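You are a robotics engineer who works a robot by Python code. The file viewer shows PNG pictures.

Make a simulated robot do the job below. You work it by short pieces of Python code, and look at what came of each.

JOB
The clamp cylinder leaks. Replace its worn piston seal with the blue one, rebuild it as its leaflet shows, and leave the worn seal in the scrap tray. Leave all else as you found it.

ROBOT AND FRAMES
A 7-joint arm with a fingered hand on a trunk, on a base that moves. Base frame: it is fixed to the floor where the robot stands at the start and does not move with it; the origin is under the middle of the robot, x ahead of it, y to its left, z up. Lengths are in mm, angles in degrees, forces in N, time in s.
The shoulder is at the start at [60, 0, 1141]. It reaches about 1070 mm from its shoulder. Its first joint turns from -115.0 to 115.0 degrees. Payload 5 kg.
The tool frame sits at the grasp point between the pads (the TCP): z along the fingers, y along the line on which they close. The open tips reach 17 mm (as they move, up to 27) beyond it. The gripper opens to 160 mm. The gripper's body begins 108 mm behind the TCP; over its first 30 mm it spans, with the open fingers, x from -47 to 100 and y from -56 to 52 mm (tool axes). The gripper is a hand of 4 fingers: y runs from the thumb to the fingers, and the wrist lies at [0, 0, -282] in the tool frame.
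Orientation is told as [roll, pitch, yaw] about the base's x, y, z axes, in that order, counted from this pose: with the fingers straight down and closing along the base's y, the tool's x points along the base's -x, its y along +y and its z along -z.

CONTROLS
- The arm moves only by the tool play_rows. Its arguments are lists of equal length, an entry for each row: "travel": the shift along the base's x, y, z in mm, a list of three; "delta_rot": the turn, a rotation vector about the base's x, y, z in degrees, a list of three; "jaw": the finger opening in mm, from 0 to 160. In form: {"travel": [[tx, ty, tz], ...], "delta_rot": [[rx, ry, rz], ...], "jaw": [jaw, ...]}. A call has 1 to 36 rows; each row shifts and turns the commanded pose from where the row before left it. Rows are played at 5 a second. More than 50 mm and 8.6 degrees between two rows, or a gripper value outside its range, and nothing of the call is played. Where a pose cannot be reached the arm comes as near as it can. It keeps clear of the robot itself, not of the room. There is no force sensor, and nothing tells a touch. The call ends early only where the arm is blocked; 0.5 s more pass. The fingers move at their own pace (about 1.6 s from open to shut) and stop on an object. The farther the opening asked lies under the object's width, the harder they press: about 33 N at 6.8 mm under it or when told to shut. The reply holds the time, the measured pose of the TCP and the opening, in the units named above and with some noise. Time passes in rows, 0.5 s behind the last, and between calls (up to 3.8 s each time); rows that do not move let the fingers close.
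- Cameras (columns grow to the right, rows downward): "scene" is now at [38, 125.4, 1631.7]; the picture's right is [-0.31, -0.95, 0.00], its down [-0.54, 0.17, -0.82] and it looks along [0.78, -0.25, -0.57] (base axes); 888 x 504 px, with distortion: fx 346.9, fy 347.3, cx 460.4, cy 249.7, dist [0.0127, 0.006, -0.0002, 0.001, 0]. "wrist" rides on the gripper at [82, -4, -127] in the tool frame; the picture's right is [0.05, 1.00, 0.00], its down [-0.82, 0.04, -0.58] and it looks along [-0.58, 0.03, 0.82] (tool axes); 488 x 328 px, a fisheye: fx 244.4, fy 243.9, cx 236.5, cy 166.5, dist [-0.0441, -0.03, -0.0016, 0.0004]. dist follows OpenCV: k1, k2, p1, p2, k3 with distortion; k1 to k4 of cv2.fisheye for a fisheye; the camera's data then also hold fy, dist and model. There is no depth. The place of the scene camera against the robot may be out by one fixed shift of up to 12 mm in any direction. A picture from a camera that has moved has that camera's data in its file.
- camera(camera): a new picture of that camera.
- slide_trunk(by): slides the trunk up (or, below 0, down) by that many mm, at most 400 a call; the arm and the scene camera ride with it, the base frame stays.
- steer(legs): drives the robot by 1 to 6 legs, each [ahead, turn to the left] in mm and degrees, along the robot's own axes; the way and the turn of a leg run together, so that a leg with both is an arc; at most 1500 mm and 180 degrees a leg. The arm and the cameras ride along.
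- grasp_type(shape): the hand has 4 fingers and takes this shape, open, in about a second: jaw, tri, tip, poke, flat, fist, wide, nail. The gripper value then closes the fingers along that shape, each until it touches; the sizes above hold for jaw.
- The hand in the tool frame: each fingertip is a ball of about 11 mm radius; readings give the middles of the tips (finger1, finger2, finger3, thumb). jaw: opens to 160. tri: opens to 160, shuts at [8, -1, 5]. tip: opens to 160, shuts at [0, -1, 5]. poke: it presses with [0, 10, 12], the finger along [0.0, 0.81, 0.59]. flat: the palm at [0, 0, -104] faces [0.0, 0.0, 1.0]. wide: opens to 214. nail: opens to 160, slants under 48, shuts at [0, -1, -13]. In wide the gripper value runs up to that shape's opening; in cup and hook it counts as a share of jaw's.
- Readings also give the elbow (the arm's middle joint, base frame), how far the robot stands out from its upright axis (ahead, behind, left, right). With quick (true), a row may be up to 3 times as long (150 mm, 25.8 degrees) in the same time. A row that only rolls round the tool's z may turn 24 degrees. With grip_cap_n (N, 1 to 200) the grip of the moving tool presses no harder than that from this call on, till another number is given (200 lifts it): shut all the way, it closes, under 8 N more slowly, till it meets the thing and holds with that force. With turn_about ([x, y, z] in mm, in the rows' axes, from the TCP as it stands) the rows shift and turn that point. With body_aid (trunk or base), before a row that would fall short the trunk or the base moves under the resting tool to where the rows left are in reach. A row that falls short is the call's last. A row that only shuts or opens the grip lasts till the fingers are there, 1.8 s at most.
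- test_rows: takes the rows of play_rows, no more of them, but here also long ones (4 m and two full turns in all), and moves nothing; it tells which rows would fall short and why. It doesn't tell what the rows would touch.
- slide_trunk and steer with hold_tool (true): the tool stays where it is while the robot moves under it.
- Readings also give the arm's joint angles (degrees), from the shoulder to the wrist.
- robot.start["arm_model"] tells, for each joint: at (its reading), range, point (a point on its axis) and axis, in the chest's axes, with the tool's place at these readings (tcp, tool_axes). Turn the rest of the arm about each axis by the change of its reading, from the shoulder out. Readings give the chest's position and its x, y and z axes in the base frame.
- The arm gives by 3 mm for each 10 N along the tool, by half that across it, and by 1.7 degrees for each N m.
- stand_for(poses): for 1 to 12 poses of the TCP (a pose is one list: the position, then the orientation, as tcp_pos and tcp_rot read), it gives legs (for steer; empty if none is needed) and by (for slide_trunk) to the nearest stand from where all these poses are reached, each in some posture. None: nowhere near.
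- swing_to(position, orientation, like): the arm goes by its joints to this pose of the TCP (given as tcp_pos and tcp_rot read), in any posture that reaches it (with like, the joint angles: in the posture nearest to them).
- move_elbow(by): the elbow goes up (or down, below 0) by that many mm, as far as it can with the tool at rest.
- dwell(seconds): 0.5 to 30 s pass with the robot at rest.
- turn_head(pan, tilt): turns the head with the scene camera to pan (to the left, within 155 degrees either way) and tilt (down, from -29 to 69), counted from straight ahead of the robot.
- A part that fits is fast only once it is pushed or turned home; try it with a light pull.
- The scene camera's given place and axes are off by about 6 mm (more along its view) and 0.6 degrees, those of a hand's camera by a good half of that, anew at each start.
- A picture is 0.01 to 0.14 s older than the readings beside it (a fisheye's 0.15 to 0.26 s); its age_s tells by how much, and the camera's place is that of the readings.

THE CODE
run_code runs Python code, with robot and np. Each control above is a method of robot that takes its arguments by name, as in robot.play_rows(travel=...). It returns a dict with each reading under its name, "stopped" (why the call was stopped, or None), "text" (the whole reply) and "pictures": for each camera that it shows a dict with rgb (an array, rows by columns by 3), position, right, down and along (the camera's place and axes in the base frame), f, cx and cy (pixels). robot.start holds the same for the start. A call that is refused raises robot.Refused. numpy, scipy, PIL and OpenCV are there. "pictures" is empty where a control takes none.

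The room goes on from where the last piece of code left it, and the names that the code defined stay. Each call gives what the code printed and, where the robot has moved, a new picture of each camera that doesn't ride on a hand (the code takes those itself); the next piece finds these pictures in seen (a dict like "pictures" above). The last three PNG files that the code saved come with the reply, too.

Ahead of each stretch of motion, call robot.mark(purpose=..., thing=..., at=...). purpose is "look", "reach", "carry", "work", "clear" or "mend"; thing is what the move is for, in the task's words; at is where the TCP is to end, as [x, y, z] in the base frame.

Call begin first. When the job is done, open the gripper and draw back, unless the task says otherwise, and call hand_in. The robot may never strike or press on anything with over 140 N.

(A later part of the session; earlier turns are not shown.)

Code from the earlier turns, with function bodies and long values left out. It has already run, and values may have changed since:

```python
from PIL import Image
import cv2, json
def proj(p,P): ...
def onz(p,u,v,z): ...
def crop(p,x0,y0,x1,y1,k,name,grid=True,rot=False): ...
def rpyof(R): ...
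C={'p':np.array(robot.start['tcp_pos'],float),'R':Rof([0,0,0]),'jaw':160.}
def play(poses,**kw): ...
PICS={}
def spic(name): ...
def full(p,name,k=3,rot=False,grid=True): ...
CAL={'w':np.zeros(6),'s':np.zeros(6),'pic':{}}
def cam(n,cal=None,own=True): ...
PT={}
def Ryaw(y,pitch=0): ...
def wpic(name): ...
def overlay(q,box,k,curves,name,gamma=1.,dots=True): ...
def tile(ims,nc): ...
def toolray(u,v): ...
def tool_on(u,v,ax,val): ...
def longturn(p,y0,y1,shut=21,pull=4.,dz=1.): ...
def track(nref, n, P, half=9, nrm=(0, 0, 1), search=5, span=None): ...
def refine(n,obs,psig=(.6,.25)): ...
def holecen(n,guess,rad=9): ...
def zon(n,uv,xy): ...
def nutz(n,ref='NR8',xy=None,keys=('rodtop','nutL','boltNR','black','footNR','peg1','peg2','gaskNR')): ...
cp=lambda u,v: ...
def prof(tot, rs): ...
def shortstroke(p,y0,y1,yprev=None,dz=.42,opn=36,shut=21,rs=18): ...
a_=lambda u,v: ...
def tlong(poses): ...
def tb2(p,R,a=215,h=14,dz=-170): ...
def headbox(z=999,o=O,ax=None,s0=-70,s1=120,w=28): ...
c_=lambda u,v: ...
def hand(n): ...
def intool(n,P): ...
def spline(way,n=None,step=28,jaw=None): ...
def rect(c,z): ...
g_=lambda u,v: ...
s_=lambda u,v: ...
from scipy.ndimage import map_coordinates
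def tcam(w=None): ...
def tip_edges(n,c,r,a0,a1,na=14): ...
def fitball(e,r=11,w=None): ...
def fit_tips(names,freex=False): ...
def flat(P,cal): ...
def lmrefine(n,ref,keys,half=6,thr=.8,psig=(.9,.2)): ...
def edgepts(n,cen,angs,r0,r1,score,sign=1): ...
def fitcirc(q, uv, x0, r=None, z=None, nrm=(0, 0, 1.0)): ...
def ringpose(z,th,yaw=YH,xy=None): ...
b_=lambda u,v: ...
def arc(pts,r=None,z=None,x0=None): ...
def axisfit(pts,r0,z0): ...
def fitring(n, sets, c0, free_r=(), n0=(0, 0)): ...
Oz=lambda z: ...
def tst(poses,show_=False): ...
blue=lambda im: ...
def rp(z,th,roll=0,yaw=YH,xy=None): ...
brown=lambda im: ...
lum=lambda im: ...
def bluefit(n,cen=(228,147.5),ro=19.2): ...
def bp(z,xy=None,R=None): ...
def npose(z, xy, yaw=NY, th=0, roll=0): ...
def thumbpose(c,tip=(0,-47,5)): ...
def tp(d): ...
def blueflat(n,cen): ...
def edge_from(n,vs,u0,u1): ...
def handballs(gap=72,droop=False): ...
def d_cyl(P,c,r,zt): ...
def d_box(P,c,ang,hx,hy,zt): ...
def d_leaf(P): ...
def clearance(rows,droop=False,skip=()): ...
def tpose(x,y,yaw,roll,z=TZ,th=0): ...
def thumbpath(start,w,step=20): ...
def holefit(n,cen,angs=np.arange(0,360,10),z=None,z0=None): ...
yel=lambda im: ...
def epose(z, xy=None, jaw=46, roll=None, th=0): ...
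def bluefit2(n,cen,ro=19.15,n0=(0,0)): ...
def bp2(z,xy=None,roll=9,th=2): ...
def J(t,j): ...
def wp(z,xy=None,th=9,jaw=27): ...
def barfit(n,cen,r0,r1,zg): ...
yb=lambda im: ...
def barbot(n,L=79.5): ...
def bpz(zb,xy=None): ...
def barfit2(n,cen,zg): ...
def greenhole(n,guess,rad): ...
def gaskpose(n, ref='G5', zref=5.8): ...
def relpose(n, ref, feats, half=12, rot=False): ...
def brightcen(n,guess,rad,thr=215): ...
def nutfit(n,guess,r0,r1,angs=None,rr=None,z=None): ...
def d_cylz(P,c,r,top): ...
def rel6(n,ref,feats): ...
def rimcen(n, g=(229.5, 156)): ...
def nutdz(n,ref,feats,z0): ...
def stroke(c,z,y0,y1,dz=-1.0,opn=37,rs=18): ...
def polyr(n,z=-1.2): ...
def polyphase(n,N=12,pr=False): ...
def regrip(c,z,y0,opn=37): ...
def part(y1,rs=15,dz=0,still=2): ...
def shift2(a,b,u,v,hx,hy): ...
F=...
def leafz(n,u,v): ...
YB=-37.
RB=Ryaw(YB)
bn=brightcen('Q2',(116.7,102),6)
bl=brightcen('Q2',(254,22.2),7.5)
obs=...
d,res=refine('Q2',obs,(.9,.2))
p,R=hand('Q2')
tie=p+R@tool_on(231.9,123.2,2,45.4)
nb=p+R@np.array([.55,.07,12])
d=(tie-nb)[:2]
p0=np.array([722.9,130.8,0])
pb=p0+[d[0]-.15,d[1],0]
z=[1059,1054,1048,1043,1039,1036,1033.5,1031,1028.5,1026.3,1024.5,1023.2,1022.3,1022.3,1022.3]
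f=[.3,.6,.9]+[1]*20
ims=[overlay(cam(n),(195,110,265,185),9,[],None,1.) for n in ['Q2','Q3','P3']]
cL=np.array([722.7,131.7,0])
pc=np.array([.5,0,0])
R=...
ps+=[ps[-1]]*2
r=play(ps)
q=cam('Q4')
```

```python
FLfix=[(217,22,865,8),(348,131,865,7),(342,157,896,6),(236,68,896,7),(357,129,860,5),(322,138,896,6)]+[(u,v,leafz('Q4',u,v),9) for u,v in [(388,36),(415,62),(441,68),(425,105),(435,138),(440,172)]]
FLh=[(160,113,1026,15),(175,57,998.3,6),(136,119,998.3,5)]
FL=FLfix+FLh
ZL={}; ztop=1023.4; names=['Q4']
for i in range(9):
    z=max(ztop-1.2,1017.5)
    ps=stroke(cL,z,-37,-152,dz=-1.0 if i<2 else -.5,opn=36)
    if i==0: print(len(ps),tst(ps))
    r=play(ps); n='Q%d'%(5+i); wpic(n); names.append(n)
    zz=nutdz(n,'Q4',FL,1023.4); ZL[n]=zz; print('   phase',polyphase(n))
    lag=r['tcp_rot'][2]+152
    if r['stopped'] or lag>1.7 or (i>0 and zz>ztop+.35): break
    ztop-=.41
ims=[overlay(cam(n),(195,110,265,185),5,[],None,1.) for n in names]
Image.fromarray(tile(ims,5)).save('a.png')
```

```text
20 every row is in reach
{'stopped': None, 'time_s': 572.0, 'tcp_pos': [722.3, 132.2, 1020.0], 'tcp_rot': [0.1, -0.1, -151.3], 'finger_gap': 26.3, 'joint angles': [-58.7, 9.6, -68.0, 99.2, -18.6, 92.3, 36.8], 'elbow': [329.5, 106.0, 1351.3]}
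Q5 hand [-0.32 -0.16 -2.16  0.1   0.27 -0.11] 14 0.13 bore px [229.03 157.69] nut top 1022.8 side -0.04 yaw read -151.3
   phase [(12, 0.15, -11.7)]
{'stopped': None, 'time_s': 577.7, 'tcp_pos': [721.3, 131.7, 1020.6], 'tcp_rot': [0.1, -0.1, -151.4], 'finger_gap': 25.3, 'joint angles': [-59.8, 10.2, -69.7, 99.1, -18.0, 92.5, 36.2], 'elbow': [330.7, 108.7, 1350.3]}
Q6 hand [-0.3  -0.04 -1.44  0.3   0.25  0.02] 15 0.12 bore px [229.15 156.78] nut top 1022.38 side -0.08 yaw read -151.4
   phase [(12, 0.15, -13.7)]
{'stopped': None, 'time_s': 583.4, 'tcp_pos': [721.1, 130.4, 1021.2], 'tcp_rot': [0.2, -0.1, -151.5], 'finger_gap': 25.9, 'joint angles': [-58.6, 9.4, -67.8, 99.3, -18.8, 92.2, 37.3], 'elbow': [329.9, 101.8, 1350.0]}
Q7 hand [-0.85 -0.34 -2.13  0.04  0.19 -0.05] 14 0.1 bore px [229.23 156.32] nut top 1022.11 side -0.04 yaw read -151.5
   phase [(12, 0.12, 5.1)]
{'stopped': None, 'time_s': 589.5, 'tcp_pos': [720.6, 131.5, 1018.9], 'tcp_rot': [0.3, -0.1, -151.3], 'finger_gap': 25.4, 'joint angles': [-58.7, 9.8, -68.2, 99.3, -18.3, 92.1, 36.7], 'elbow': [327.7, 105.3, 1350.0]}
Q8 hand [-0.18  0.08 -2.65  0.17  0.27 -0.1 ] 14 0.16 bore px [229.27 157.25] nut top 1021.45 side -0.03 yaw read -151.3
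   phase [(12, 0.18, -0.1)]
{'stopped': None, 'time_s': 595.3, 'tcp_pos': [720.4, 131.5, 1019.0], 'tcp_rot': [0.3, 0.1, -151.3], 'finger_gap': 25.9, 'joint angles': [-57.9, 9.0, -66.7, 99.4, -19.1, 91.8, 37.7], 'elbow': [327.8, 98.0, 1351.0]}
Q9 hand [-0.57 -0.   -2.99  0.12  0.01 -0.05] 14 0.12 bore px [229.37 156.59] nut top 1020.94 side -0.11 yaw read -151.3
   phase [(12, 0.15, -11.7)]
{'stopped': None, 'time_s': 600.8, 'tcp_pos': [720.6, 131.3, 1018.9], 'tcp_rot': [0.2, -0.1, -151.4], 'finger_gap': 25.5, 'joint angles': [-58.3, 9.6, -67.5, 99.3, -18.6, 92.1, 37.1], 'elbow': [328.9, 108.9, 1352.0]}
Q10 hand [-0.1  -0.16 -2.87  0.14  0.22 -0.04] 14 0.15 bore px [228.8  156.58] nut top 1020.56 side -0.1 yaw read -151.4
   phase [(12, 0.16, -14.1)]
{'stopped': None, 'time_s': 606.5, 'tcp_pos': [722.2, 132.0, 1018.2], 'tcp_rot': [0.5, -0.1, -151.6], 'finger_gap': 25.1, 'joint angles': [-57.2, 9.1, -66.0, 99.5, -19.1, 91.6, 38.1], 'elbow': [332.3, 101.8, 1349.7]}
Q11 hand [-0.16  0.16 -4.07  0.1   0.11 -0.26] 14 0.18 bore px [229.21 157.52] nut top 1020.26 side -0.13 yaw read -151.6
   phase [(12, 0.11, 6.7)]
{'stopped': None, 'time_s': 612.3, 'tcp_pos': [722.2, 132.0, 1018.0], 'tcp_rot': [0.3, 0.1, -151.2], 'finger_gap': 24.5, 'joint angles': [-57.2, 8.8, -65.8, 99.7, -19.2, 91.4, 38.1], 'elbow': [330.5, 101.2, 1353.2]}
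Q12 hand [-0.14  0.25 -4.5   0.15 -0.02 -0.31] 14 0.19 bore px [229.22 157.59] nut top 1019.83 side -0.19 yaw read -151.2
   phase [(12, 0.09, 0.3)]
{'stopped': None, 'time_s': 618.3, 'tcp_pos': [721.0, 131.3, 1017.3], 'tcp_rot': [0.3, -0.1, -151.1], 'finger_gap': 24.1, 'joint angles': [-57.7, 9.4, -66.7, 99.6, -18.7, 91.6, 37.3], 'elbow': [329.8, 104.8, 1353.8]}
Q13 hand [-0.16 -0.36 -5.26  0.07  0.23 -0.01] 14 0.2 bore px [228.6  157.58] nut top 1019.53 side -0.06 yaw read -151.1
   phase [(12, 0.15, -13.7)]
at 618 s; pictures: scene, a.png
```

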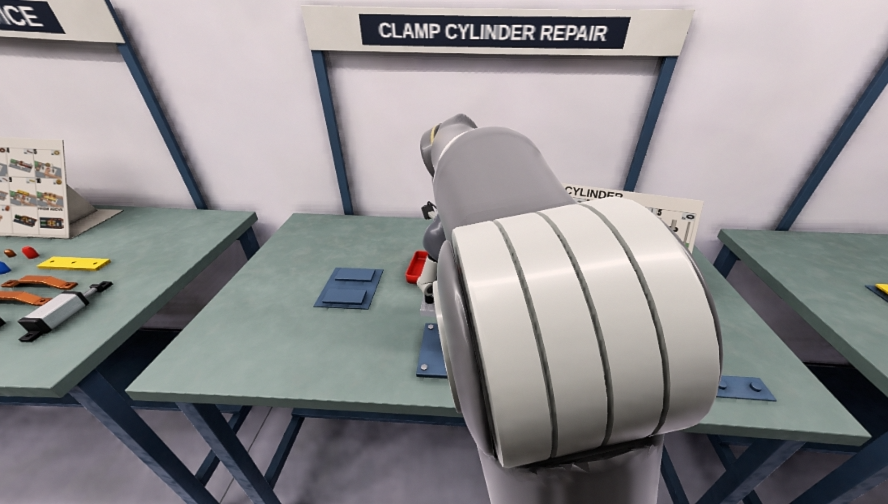

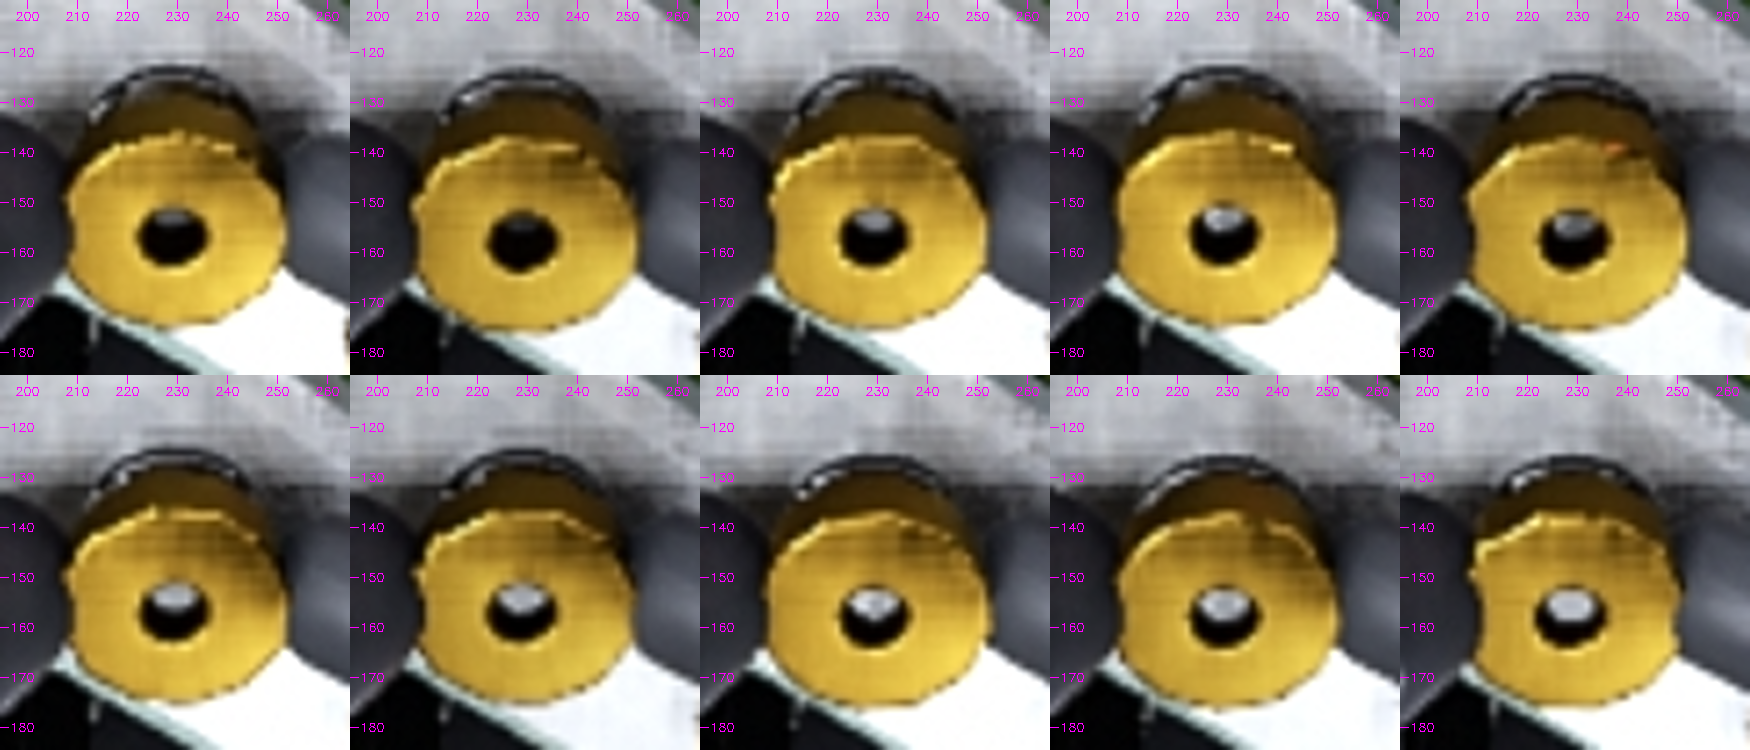

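```python
def headdz(n,ref,fix,feats):
    x,tf,k,sd=rel6(n,ref,fix); qa=cam(ref); out=[]
    for (u,v,z,h) in feats:
        P0=onz(qa,u,v,z); A=PICS[ref]['rgb'];B=PICS[n]['rgb']; k_=8;s=8
        def patch(img,hh):
            g=np.arange(-hh*k_,hh*k_+1)/k_; X,Y=np.meshgrid((u+g).astype(np.float32),(v+g).astype(np.float32)); return cv2.remap(img,X,Y,cv2.INTER_CUBIC,borderMode=cv2.BORDER_REPLICATE)
        m=cv2.matchTemplate(patch(B,h+s),patch(A,h),cv2.TM_CCOEFF_NORMED); _,sc,_,loc=cv2.minMaxLoc(m); uv=np.array([u,v])+np.array(loc)/k_-s
        out.append((uv-proj(qa,tf(x,P0[None]))[0]).round(2).tolist())
    return out
def wrap30(a): return (a+15)%30-15
def checked(c,z,y0,y1,tag,dz=-.3,rs=15):
    ps=regrip(c,z,y0,36); ps+=[ps[-1]]*2
    r=play(ps); wpic(tag+'a'); a=polyphase(tag+'a')[0]
    r=play(part(y1,rs,dz)); wpic(tag); b=polyphase(tag)[0]
    print(tag,'phase',a,b,'slip mod 30:',round(wrap30(b[2]-a[2]),1),'lag',round(r['tcp_rot'][2]-y1,2)); return wrap30(b[2]-a[2]),r
names=['Q13']
for i in range(3):
    n='Q%d'%(14+i); s,r=checked(cL,[1018.0,1017.7,1017.4][i],-47,-152,n); names+=[n]
    ZL[n]=nutdz(n,'Q4',FLfix,1023.4); print('  head px',headdz(n,'Q4',FLfix,FLh))
    if abs(s)>5 or r['stopped'] or r['tcp_rot'][2]+152>1.5: break
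print('per mm up',[(proj(cam('Q4'),onz(cam('Q4'),u,v,z)+[0,0,1])[0]-[u,v]).round(2).tolist() for (u,v,z,h) in FLh])
ims=[overlay(cam(n),(195,110,265,185),6,[],None,1.) for n in names]
Image.fromarray(tile(ims,4)).save('a.png')
```

```text
{'stopped': None, 'time_s': 622.6, 'tcp_pos': [721.2, 131.6, 1016.7], 'tcp_rot': [0.4, 0.0, -46.4], 'finger_gap': 26.4, 'joint angles': [-43.8, 5.9, -50.0, 100.1, -21.9, 90.4, -63.4], 'elbow': [331.4, 79.2, 1354.8]}
{'stopped': None, 'time_s': 625.7, 'tcp_pos': [721.0, 131.6, 1017.0], 'tcp_rot': [0.2, -0.1, -151.1], 'finger_gap': 23.5, 'joint angles': [-57.0, 8.9, -65.7, 99.7, -19.0, 91.5, 37.8], 'elbow': [330.9, 100.8, 1351.4]}
Q14 phase (12, 0.13, -0.8) (12, 0.13, -8.5) slip mod 30: -7.7 lag 0.9
Q14 hand [-0.98 -0.07 -5.7   0.15  0.09  0.09] 12 0.08 bore px [229.57 157.15] nut top 1019.45 side -0.12 yaw read -151.1
  head px [[-0.26, 0.01], [0.38, -0.14], [0.63, -0.46]]
per mm up [[-0.45, 0.69], [-0.35, 0.26], [-0.46, 0.58]]
at 626 s; pictures: scene, a.png
```

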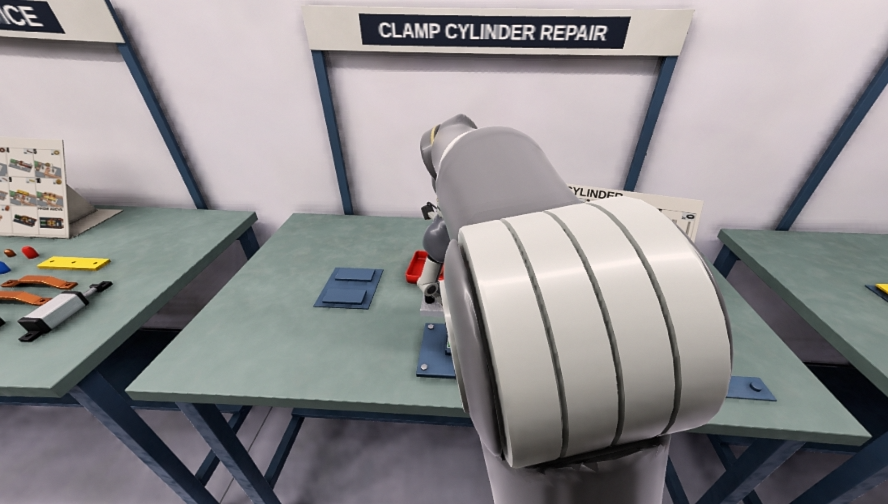

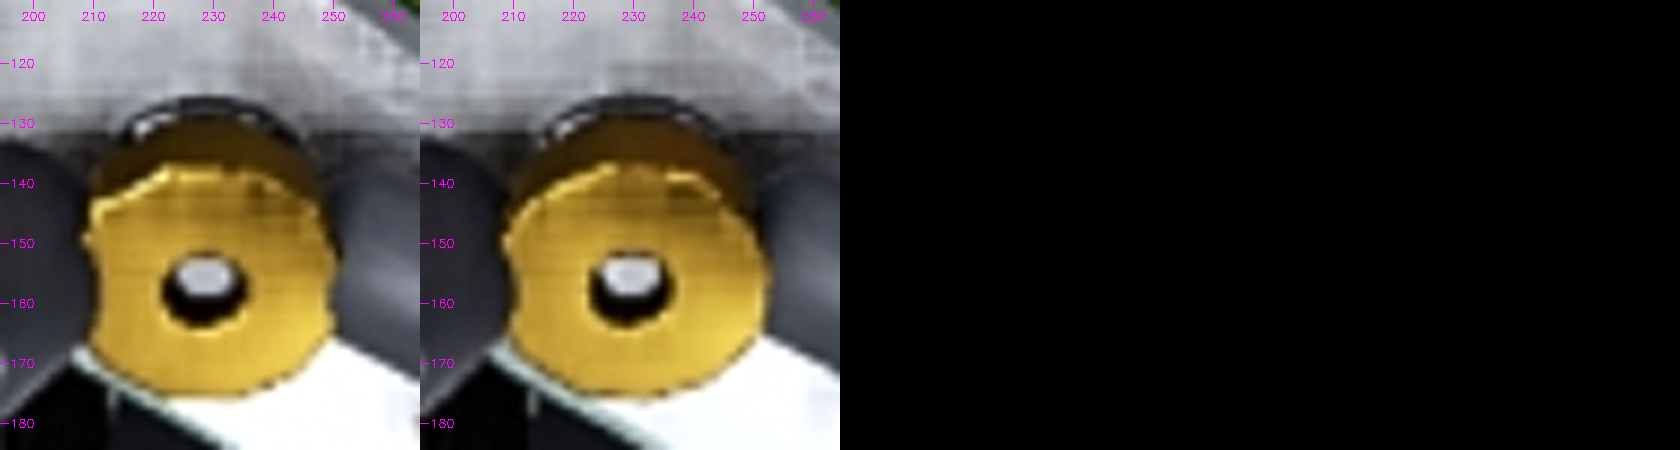

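```python
def tipdepth(n,g=None,zt=None):
    c=rimcen(n,g if g is not None else holecen(n,(229.3,157),9)); img=PICS[n]['rgb'].astype(float); b=img[:,:,2]
    s=np.arange(-4,6,.05); v=np.mean([map_coordinates(b,[c[1]+s,np.full_like(s,c[0]+dx)],order=3) for dx in (-1,0,1)],0)
    i=v[:110].argmax(); hi=v[i]; lo=v[i:].min(); k=i+np.where(v[i:]<(hi+lo)/2)[0][0]
    r_=img[:,:,0]-img[:,:,2]*.9; s2=np.arange(-9,9,.05); w=np.mean([map_coordinates(r_,[c[1]+s2,np.full_like(s2,c[0]+dx)],order=3) for dx in (-1,0,1)],0)
    top=s2[np.where(w[:180]<(w[:30].mean()+w[100:180].min())/2)[0][0]]; bot=s2[180+np.where(w[180:]>(w[-25:].mean()+w[180:260].min())/2)[0][0]]
    cv=c[1]+(top+bot)/2
    Pc=tool_on(c[0],cv,2,-1.5 if zt is None else zt); e=tool_on(c[0],c[1]+s[k],0,Pc[0]-2.75)
    return round(float(e[2]-Pc[2]),2),int(hi)
for n in ['P6','P7','P8','P9','P10','P11','P12','P13','P14','P15','P16a','P16b','P16','P17','Q6','Q7','Q8','Q9','Q10','Q11','Q12','Q13','Q14a','Q14','NL1','NL2','NL3','NL4','N2a','N2b','N3b']:
    try: print(n,tipdepth(n),end='; ')
    except Exception as e: print(n,'x',end='; ')
print()
print('NL0',tipdepth('NL0',(230,132),28.5))
for n in ['Q10','Q11','Q12','Q13','Q14']: print(n,headdz(n,'Q4',FLfix,FLh)); nutdz(n,'Q4',FLfix,1023.4)
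ims=[overlay(cam(n),(215,142,245,172),12,[],None,1.) for n in ['P13','P15','P16','P17','Q12','Q13','Q14','NL1','N2b']]+[overlay(cam('NL0'),(215,117,245,147),12,[],None,1.)]
Image.fromarray(tile(ims,5)).save('a.png')
```

```text
P6 (6.0, 136); P7 (5.4, 145); P8 (5.12, 140); P9 (5.04, 173); P10 (4.01, 167); P11 (3.86, 215); P12 (3.56, 191); P13 (2.6, 219); P14 (2.79, 192); P15 (2.12, 211); P16a (1.93, 76); P16b (2.14, 195); P16 (1.33, 207); P17 (0.97, 255); Q6 (5.8, 138); Q7 (5.29, 157); Q8 (4.66, 100); Q9 (4.95, 188); Q10 (3.97, 177); Q11 (3.68, 189); Q12 (3.36, 174); Q13 (3.3, 202); Q14a (3.13, 85); Q14 (2.88, 211); NL1 (3.04, 46); NL2 (2.67, 35); NL3 (3.18, 23); NL4 (4.16, 33); N2a (2.51, 88); N2b (2.35, 226); N3b (3.76, 181); 
NL0 (1.9, 244)
Q10 [[-0.0, 0.3], [0.1, 0.49], [0.68, 0.04]]
Q10 hand [-0.54 -0.25 -3.51  0.1   0.09 -0.  ] 11 0.12 bore px [228.8  156.58] nut top 1020.57 side -0.23 yaw read -151.1
Q11 [[-0.3, 1.25], [-0.11, 0.89], [0.7, 0.57]]
Q11 hand [-0.84 -0.06 -4.46  0.11 -0.08 -0.19] 11 0.12 bore px [229.21 157.52] nut top 1020.94 side -0.28 yaw read -151.1
Q12 [[-0.68, 1.11], [-0.45, 1.04], [0.59, 0.18]]
Q12 hand [-1.08  0.26 -5.32  0.09 -0.3  -0.24] 11 0.12 bore px [229.22 157.59] nut top 1020.26 side -0.67 yaw read -151.1
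Q13 [[-0.41, 0.87], [-0.1, 0.71], [0.73, 0.02]]
Q13 hand [-0.77 -0.44 -5.86  0.04  0.05  0.04] 11 0.13 bore px [228.6  157.58] nut top 1019.81 side -0.3 yaw read -151.1
Q14 [[-0.26, 0.01], [0.38, -0.14], [0.63, -0.46]]
Q14 hand [-0.98 -0.07 -5.7   0.15  0.09  0.09] 12 0.08 bore px [229.57 157.15] nut top 1019.45 side -0.12 yaw read -151.1
at 626 s; pictures: a.png
```

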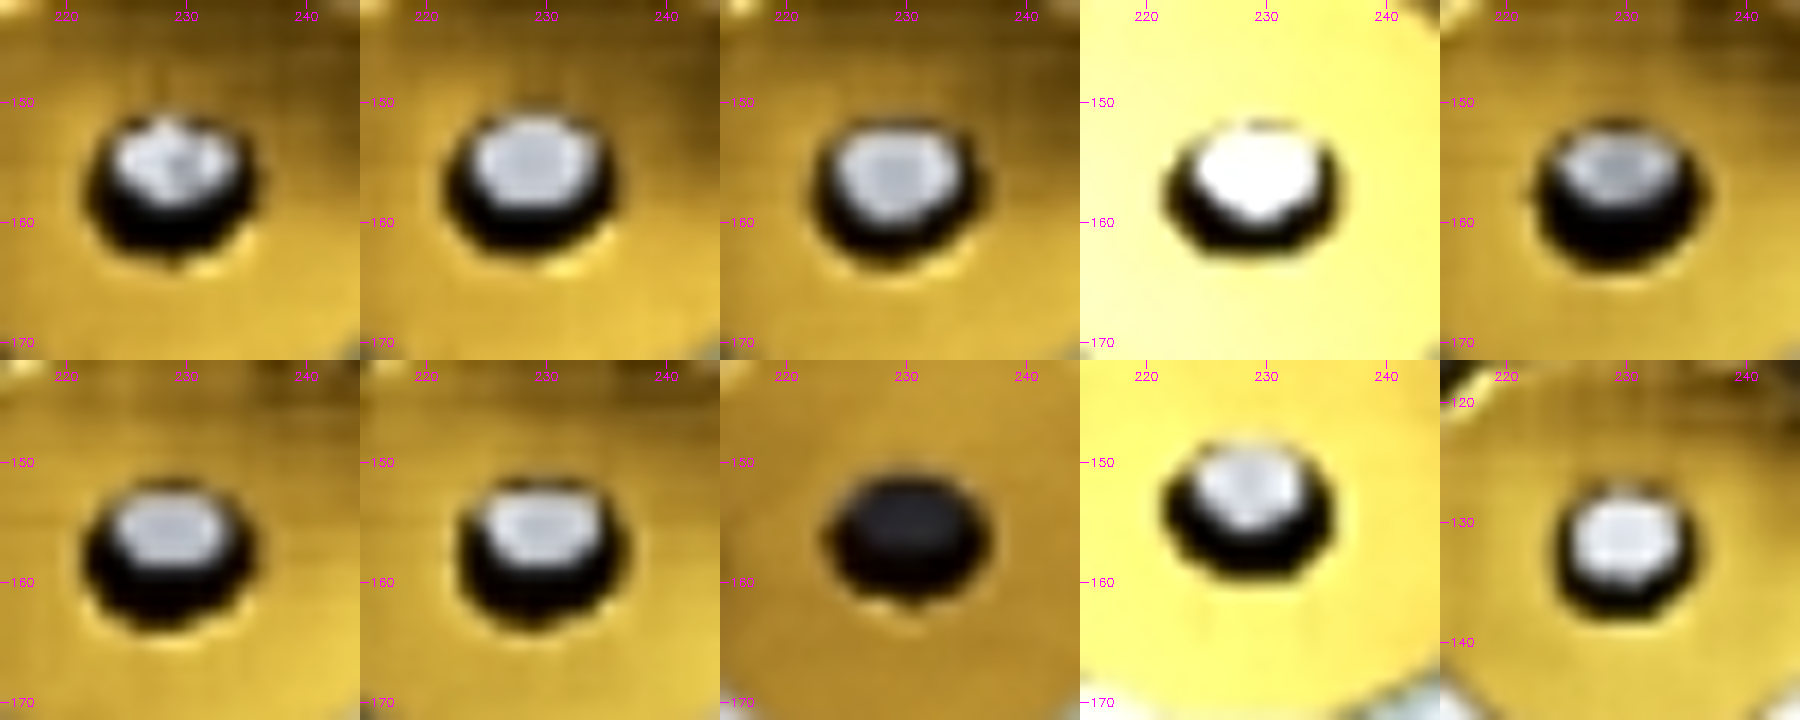

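```python
s,r=checked(cL,1017.7,-37,-82,'Q15m',dz=-.2); print(tipdepth('Q15m'))
a=polyphase('Q15m')[0]
if abs(s)<5:
    r=play(part(-152,15,-.1)); wpic('Q15'); b=polyphase('Q15')[0]; print(a,b,'slip',wrap30(b[2]-a[2]),'lag',r['tcp_rot'][2]+152)
    nutdz('Q15','Q4',FLfix,1023.4); print('  head px',headdz('Q15','Q4',FLfix,FLh),tipdepth('Q15'))
ims=[overlay(cam(n),(195,110,265,185),6,[],None,1.) for n in ['Q14','Q15ma','Q15m','Q15'] if n in PICS]
Image.fromarray(tile(ims,4)).save('a.png')
```

```text
{'stopped': None, 'time_s': 632.3, 'tcp_pos': [721.2, 131.7, 1016.9], 'tcp_rot': [0.3, 0.0, -36.4], 'finger_gap': 26.4, 'joint angles': [-42.1, 5.8, -48.1, 99.9, -22.2, 90.7, -73.5], 'elbow': [332.5, 77.2, 1352.8]}
{'stopped': None, 'time_s': 633.8, 'tcp_pos': [721.3, 131.8, 1017.0], 'tcp_rot': [0.4, 0.0, -81.2], 'finger_gap': 25.5, 'joint angles': [-48.8, 6.6, -55.5, 100.0, -21.2, 90.5, -29.3], 'elbow': [331.8, 84.7, 1354.0]}
Q15m phase (12, 0.15, 7.5) (12, 0.14, 9.4) slip mod 30: 1.9 lag 0.8
(2.65, 182)
{'stopped': None, 'time_s': 636.2, 'tcp_pos': [721.7, 131.6, 1017.0], 'tcp_rot': [0.4, -0.1, -151.0], 'finger_gap': 23.2, 'joint angles': [-56.2, 8.8, -64.6, 99.7, -19.3, 91.3, 38.0], 'elbow': [330.2, 100.9, 1350.7]}
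(12, 0.14, 9.4) (12, 0.12, 12.0) slip 2.6000000000000014 lag 1.0
Q15 hand [-0.06  0.23 -5.92 -0.04  0.08  0.13] 10 0.14 bore px [229.14 157.74] nut top 1018.47 side -0.18 yaw read -151.0
  head px [[0.01, -1.06], [0.57, -0.76], [0.96, -1.1]] (2.14, 181)
at 636 s; pictures: scene, a.png
```

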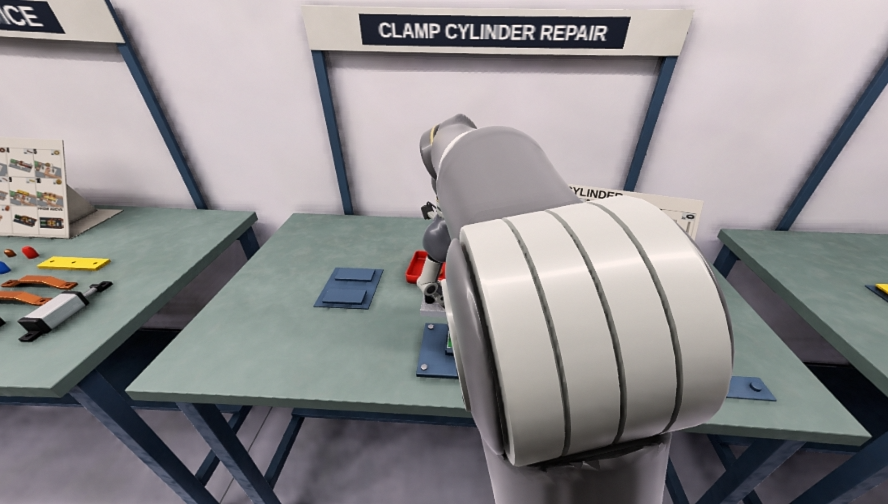

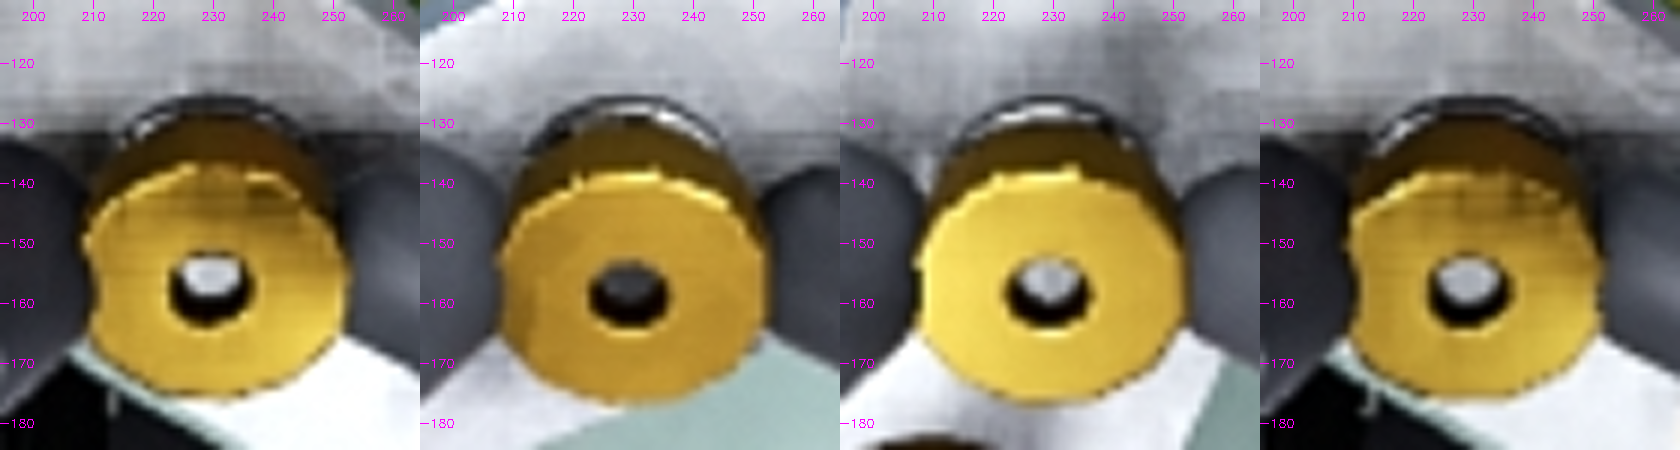

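```python
s,r=checked(cL,1017.5,-37,-82,'Q16m',dz=-.1); print(tipdepth('Q16m'))
ims=[overlay(cam(n),(195,110,265,185),6,[],None,1.) for n in ['Q15','Q16ma','Q16m'] if n in PICS]
Image.fromarray(tile(ims,4)).save('a.png')
spic('SQ16'); print({k:shift2('SP2','SQ16',*f).tolist() for k,f in F.items()})
crop(PICS['SQ16'],410,265,500,380,9,'b.png')
```

```text
{'stopped': None, 'time_s': 640.5, 'tcp_pos': [721.3, 131.7, 1016.7], 'tcp_rot': [0.2, -0.1, -36.3], 'finger_gap': 24.2, 'joint angles': [-41.7, 5.8, -47.6, 99.9, -22.4, 90.6, -73.1], 'elbow': [330.7, 75.6, 1356.6]}
{'stopped': None, 'time_s': 642.2, 'tcp_pos': [721.3, 131.6, 1016.4], 'tcp_rot': [0.4, -0.1, -81.5], 'finger_gap': 22.0, 'joint angles': [-48.2, 6.4, -54.8, 100.2, -21.4, 90.3, -28.9], 'elbow': [333.1, 83.9, 1352.9]}
Q16m phase (12, 0.17, 2.3) (12, 0.14, -3.9) slip mod 30: -6.2 lag 0.5
(1.94, 206)
{'cap': [0.31, 0.25], 'washL': [0.56, 2.0], 'bushLow': [-1.75, 2.0], 'headL': [0.44, 0.25], 'headMid': [2.0, 0.75], 'headR': [2.0, 2.0], 'bolt': [0.12, 0.19], 'tray': [-0.12, 0.31], 'blue': [1.75, 2.0], 'foot': [0.06, 0.44], 'barrel': [-1.62, 0.19]}
at 642 s; pictures: scene, a.png, b.png
```

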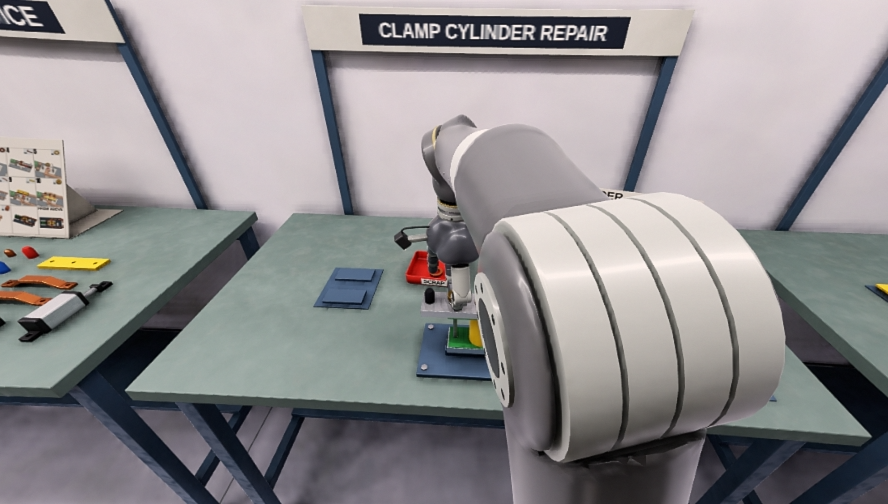

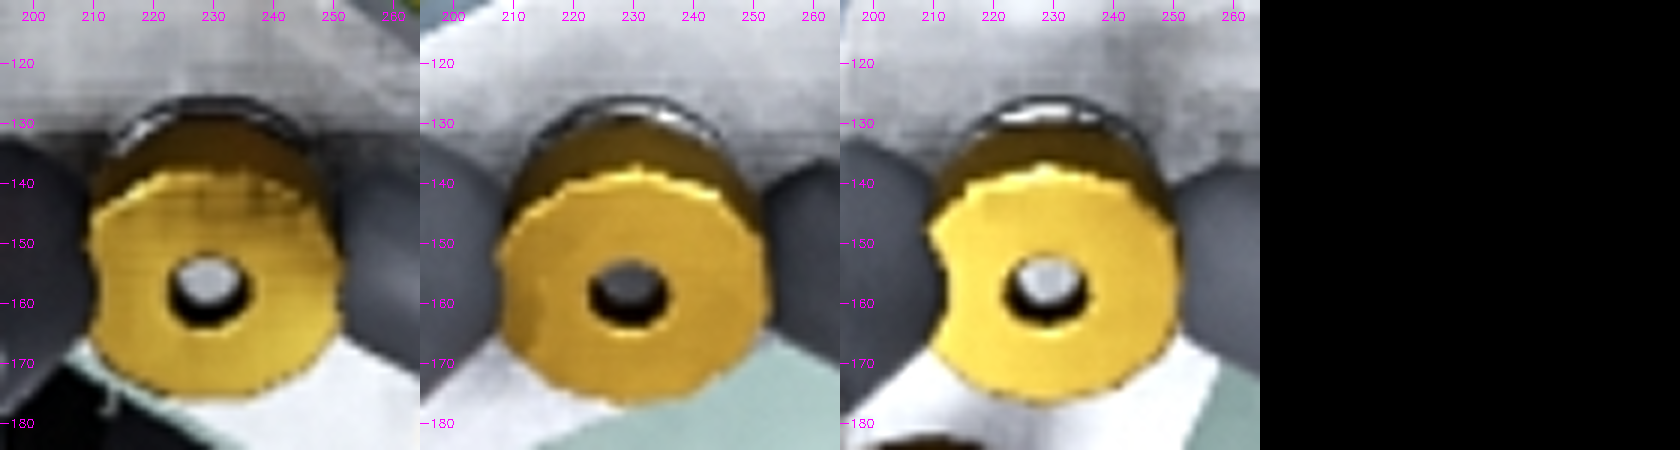

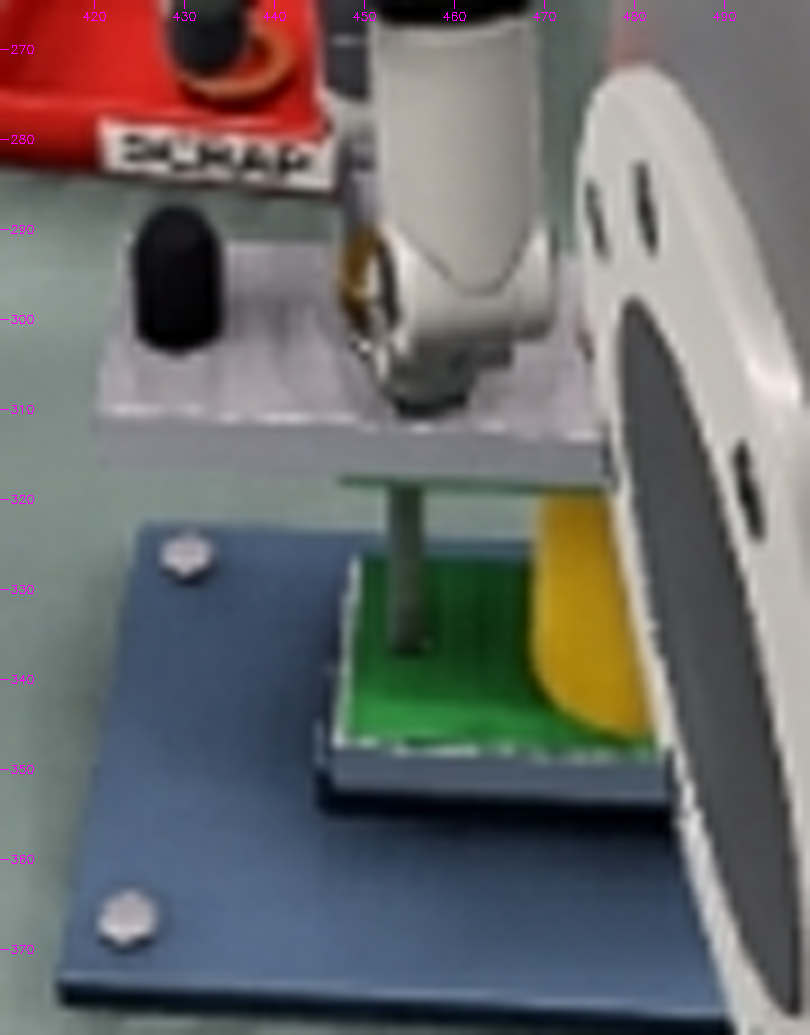

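```python
a=polyphase('Q16m')[0]
ps=[(p,R,17) for p,R,j in part(-127,12,0)]
r=play(ps); wpic('Q16n'); b=polyphase('Q16n')[0]; print(a,b,'slip',wrap30(b[2]-a[2]),'lag',r['tcp_rot'][2]+127,tipdepth('Q16n'),r['fingertips'])
ims=[overlay(cam(n),(195,110,265,185),8,[],None,1.) for n in ['Q16ma','Q16m','Q16n'] if n in PICS]
Image.fromarray(tile(ims,3)).save('a.png')
```

```text
{'stopped': None, 'time_s': 644.1, 'tcp_pos': [721.6, 131.4, 1017.0], 'tcp_rot': [0.3, -0.1, -126.1], 'finger_gap': 18.5, 'joint angles': [-53.4, 7.9, -61.2, 99.8, -20.2, 91.1, 14.1], 'elbow': [327.7, 94.2, 1353.2]}
(12, 0.14, -3.9) (12, 0.18, -8.2) slip -4.299999999999999 lag 0.9000000000000057 (1.82, 261) [[29.9, 95.1, 3.8], [-0.4, 18.1, 5.6], [-30.7, 94.0, 4.7], [-0.4, -20.8, 4.4]]
at 644 s; pictures: scene, a.png
```

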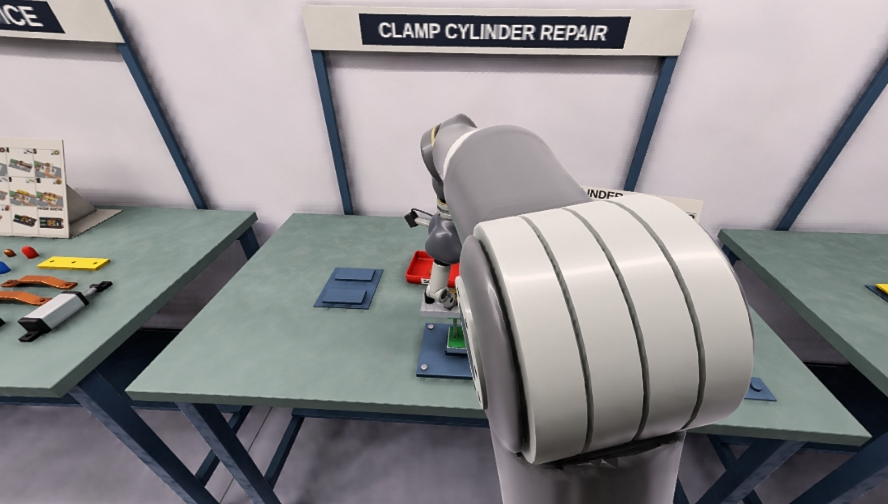

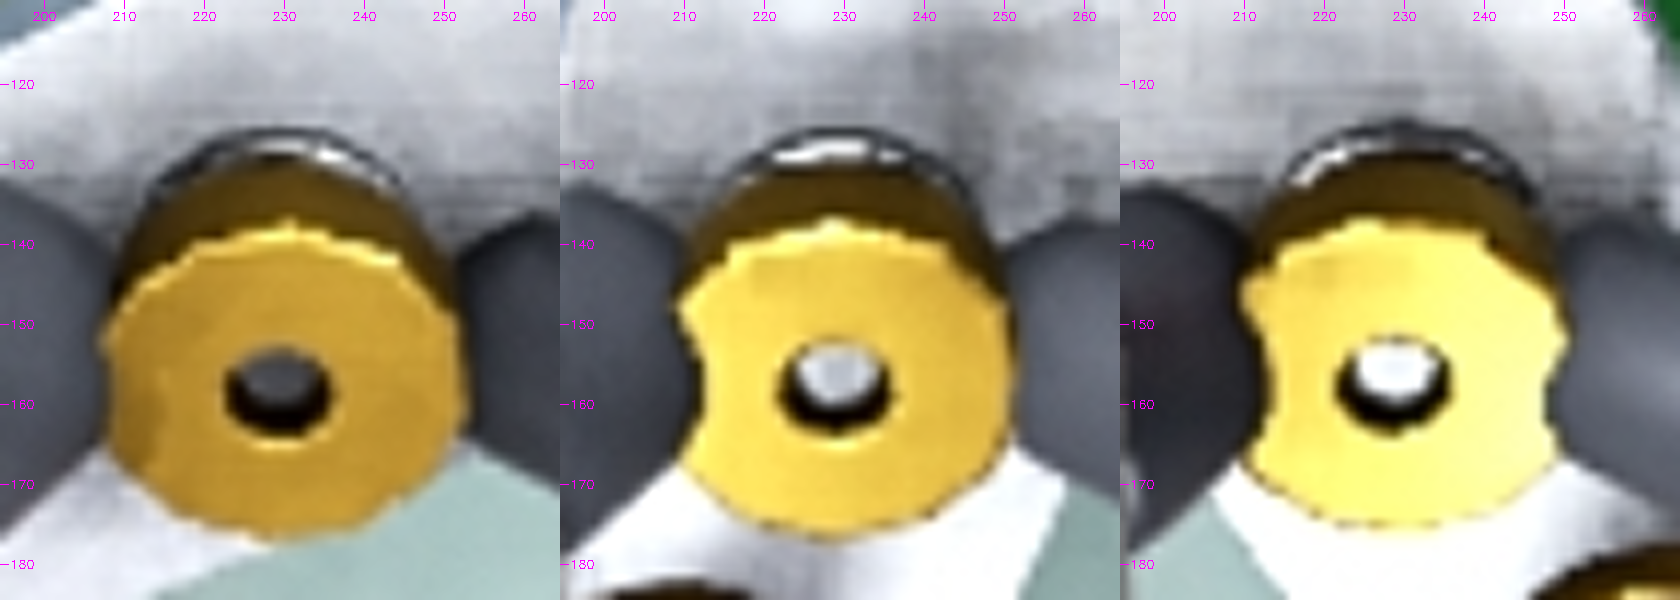

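```python
a=polyphase('Q16n')[0]
p=C['p'].copy()
ps=[(p,Ryaw(y),17) for y in (-133,-141,-148,-152)]
r=play(ps); lag0=r['tcp_rot'][2]+152
wpic('Q16x'); r2=robot.camera(camera='wrist'); print(r2['text'][:300])
wpic('Q16'); b=polyphase('Q16')[0]; print(a,polyphase('Q16x'),b,'slip',wrap30(b[2]-a[2]),'lag',lag0,tipdepth('Q16'),r['fingertips'])
nutdz('Q16','Q4',FLfix,1023.4); print('  head px',headdz('Q16','Q4',FLfix,FLh))
ims=[overlay(cam(n),(195,110,265,185),8,[],None,1.) for n in ['Q15','Q16n','Q16'] if n in PICS]
Image.fromarray(tile(ims,3)).save('a.png')
```

```text
{'stopped': None, 'time_s': 645.3, 'tcp_pos': [721.6, 131.6, 1016.7], 'tcp_rot': [0.2, 0.1, -151.2], 'finger_gap': 19.7, 'joint angles': [-55.5, 8.5, -63.8, 99.8, -19.4, 91.1, 38.6], 'elbow': [330.5, 99.1, 1350.5]}
taken
(12, 0.18, -8.2) [(12, 0.18, -8.9)] (12, 0.18, -9.1) slip -0.9000000000000004 lag 0.8000000000000114 (1.84, 226) [[29.9, 95.1, 3.8], [-0.4, 18.1, 5.6], [-30.7, 94.0, 4.7], [0.8, -20.6, 3.3]]
Q16 hand [-0.36 -0.08 -5.78  0.17 -0.    1.11] 11 0.12 bore px [229.32 157.35] nut top 1018.79 side 0.05 yaw read -151.2
  head px [[0.4, -0.72], [0.51, -0.61], [0.49, -0.58]]
at 645 s; pictures: scene, a.png
```

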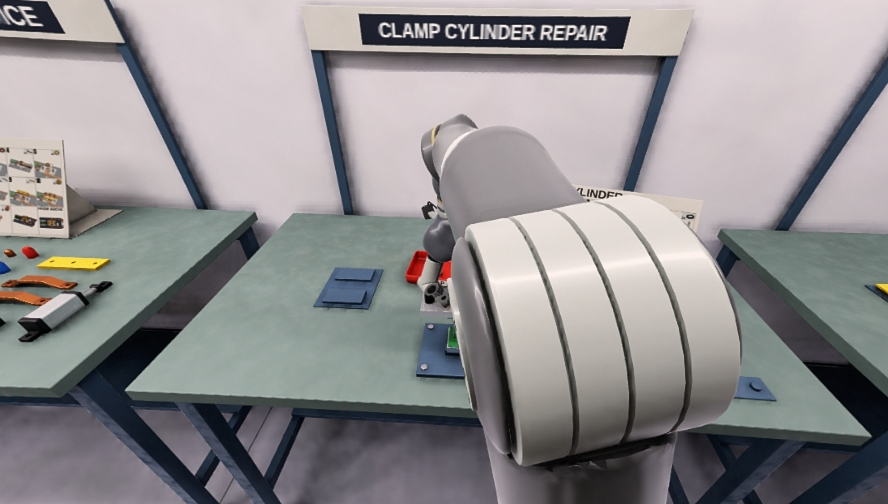

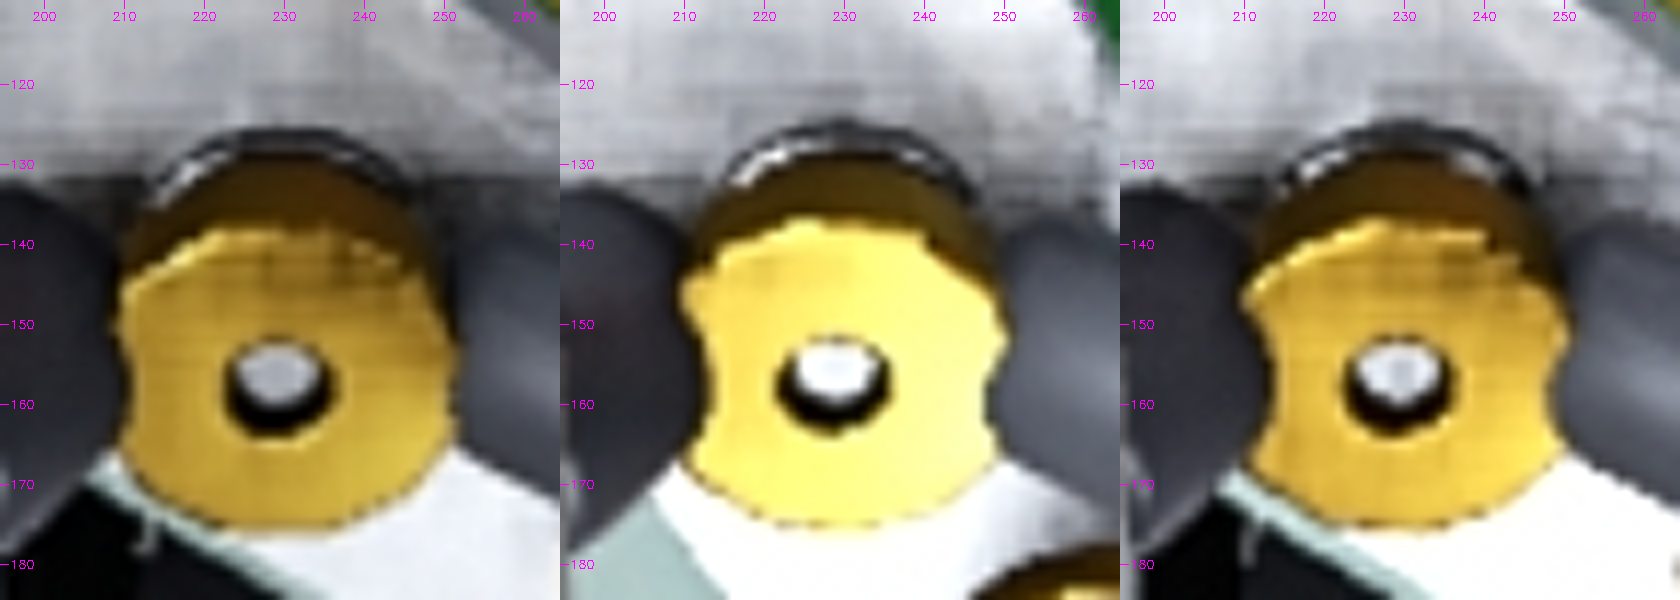

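```python
def checked2(c,z,y0,ys,tag,shut=19,opn=36,rs=13):
    ps=regrip(c,z,y0,opn); ps[-1]=(ps[-1][0],ps[-1][1],shut); ps=[ps[0]]+ps; ps+=[ps[-1]]*2
    r=play(ps); wpic(tag+'a'); a=polyphase(tag+'a')[0]; names=[tag+'a']; print('  grip phase',a,'lag',round(r['tcp_rot'][2]-y0,2))
    for i,y in enumerate(ys):
        r=play([(p,R,shut) for p,R,j in part(y,rs,0,1)]); n=tag+'bcdef'[i]; wpic(n); b=polyphase(n)[0]; names.append(n)
        s=wrap30(b[2]-a[2]); lag=r['tcp_rot'][2]-y
        print('  ',n,y,'phase',b,'slip mod 30:',round(s,1),'lag',round(lag,2),tipdepth(n)); a=b
        if abs(s)>8 or lag>1.5 or r['stopped']: break
    ims=[overlay(cam(n),(195,110,265,185),6,[],None,1.) for n in names]
    Image.fromarray(tile(ims,4)).save('a.png'); return names
names=checked2(cL,1017.6,-37,[-82,-152],'Q17')
if names[-1]=='Q17c':
    nutdz('Q17c','Q4',FLfix,1023.4); print('  head px',headdz('Q17c','Q4',FLfix,FLh))
```

```text
{'stopped': None, 'time_s': 650.0, 'tcp_pos': [721.0, 131.7, 1016.9], 'tcp_rot': [0.2, -0.1, -36.1], 'finger_gap': 26.5, 'joint angles': [-41.3, 5.7, -47.2, 99.9, -22.5, 90.7, -73.3], 'elbow': [332.5, 76.9, 1357.8]}
  grip phase (12, 0.18, -13.2) lag 0.9
{'stopped': None, 'time_s': 651.5, 'tcp_pos': [721.2, 131.8, 1016.9], 'tcp_rot': [0.4, -0.1, -81.2], 'finger_gap': 26.5, 'joint angles': [-48.0, 6.5, -54.6, 100.0, -21.4, 90.5, -29.1], 'elbow': [328.7, 84.5, 1356.6]}
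   Q17b -82 phase (12, 0.12, -14.0) slip mod 30: -0.8 lag 0.8 (1.31, 216)
{'stopped': None, 'time_s': 653.4, 'tcp_pos': [721.6, 131.9, 1015.4], 'tcp_rot': [0.4, -0.1, -150.8], 'finger_gap': 25.1, 'joint angles': [-55.7, 8.5, -64.0, 99.7, -19.7, 91.3, 38.2], 'elbow': [331.1, 99.4, 1351.0]}
   Q17c -152 phase (12, 0.16, -7.4) slip mod 30: 6.6 lag 1.2 (1.9, 231)
Q17c hand [-0.71 -0.49 -6.13  0.04  0.08  0.54] 12 0.11 bore px [228.77 156.14] nut top 1017.85 side -0.14 yaw read -150.8
  head px [[0.19, -1.8], [0.69, -1.01], [1.26, -1.53]]
at 653 s; pictures: scene, a.png
```

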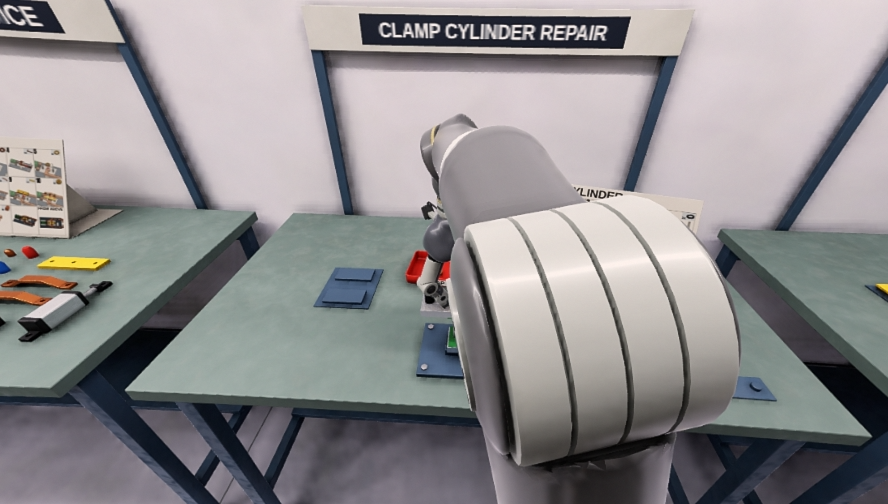

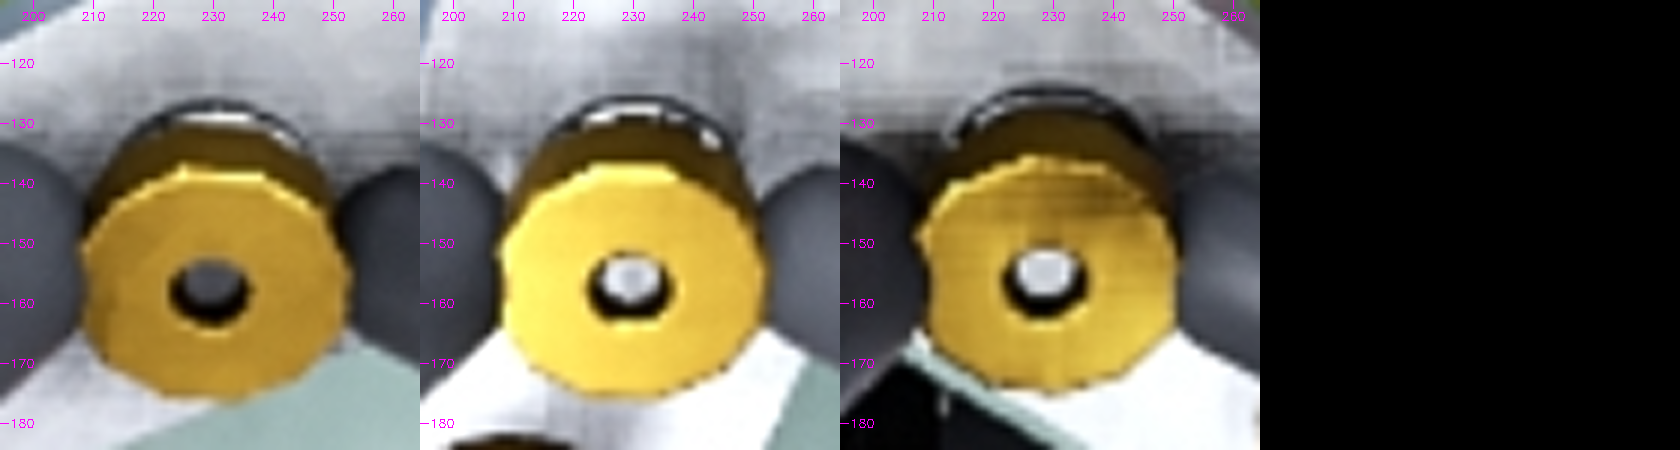

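```python
names=checked2(cL,1017.2,-100,[-145],'Q18')
print(polyphase('Q17c'))
```

```text
{'stopped': None, 'time_s': 657.2, 'tcp_pos': [721.7, 131.8, 1015.7], 'tcp_rot': [0.3, -0.1, -99.4], 'finger_gap': 24.3, 'joint angles': [-48.7, 6.6, -55.4, 100.1, -21.3, 90.5, -11.1], 'elbow': [333.1, 86.1, 1352.0]}
  grip phase (12, 0.13, 13.5) lag 0.6
{'stopped': None, 'time_s': 658.9, 'tcp_pos': [721.2, 131.7, 1017.1], 'tcp_rot': [0.4, 0.0, -143.8], 'finger_gap': 22.7, 'joint angles': [-54.9, 8.2, -62.9, 99.9, -19.8, 91.1, 31.4], 'elbow': [331.8, 94.3, 1350.1]}
   Q18b -145 phase (12, 0.22, -6.3) slip mod 30: 10.2 lag 1.2 (1.81, 260)
[(12, 0.16, -7.4)]
at 659 s; pictures: scene, a.png
```

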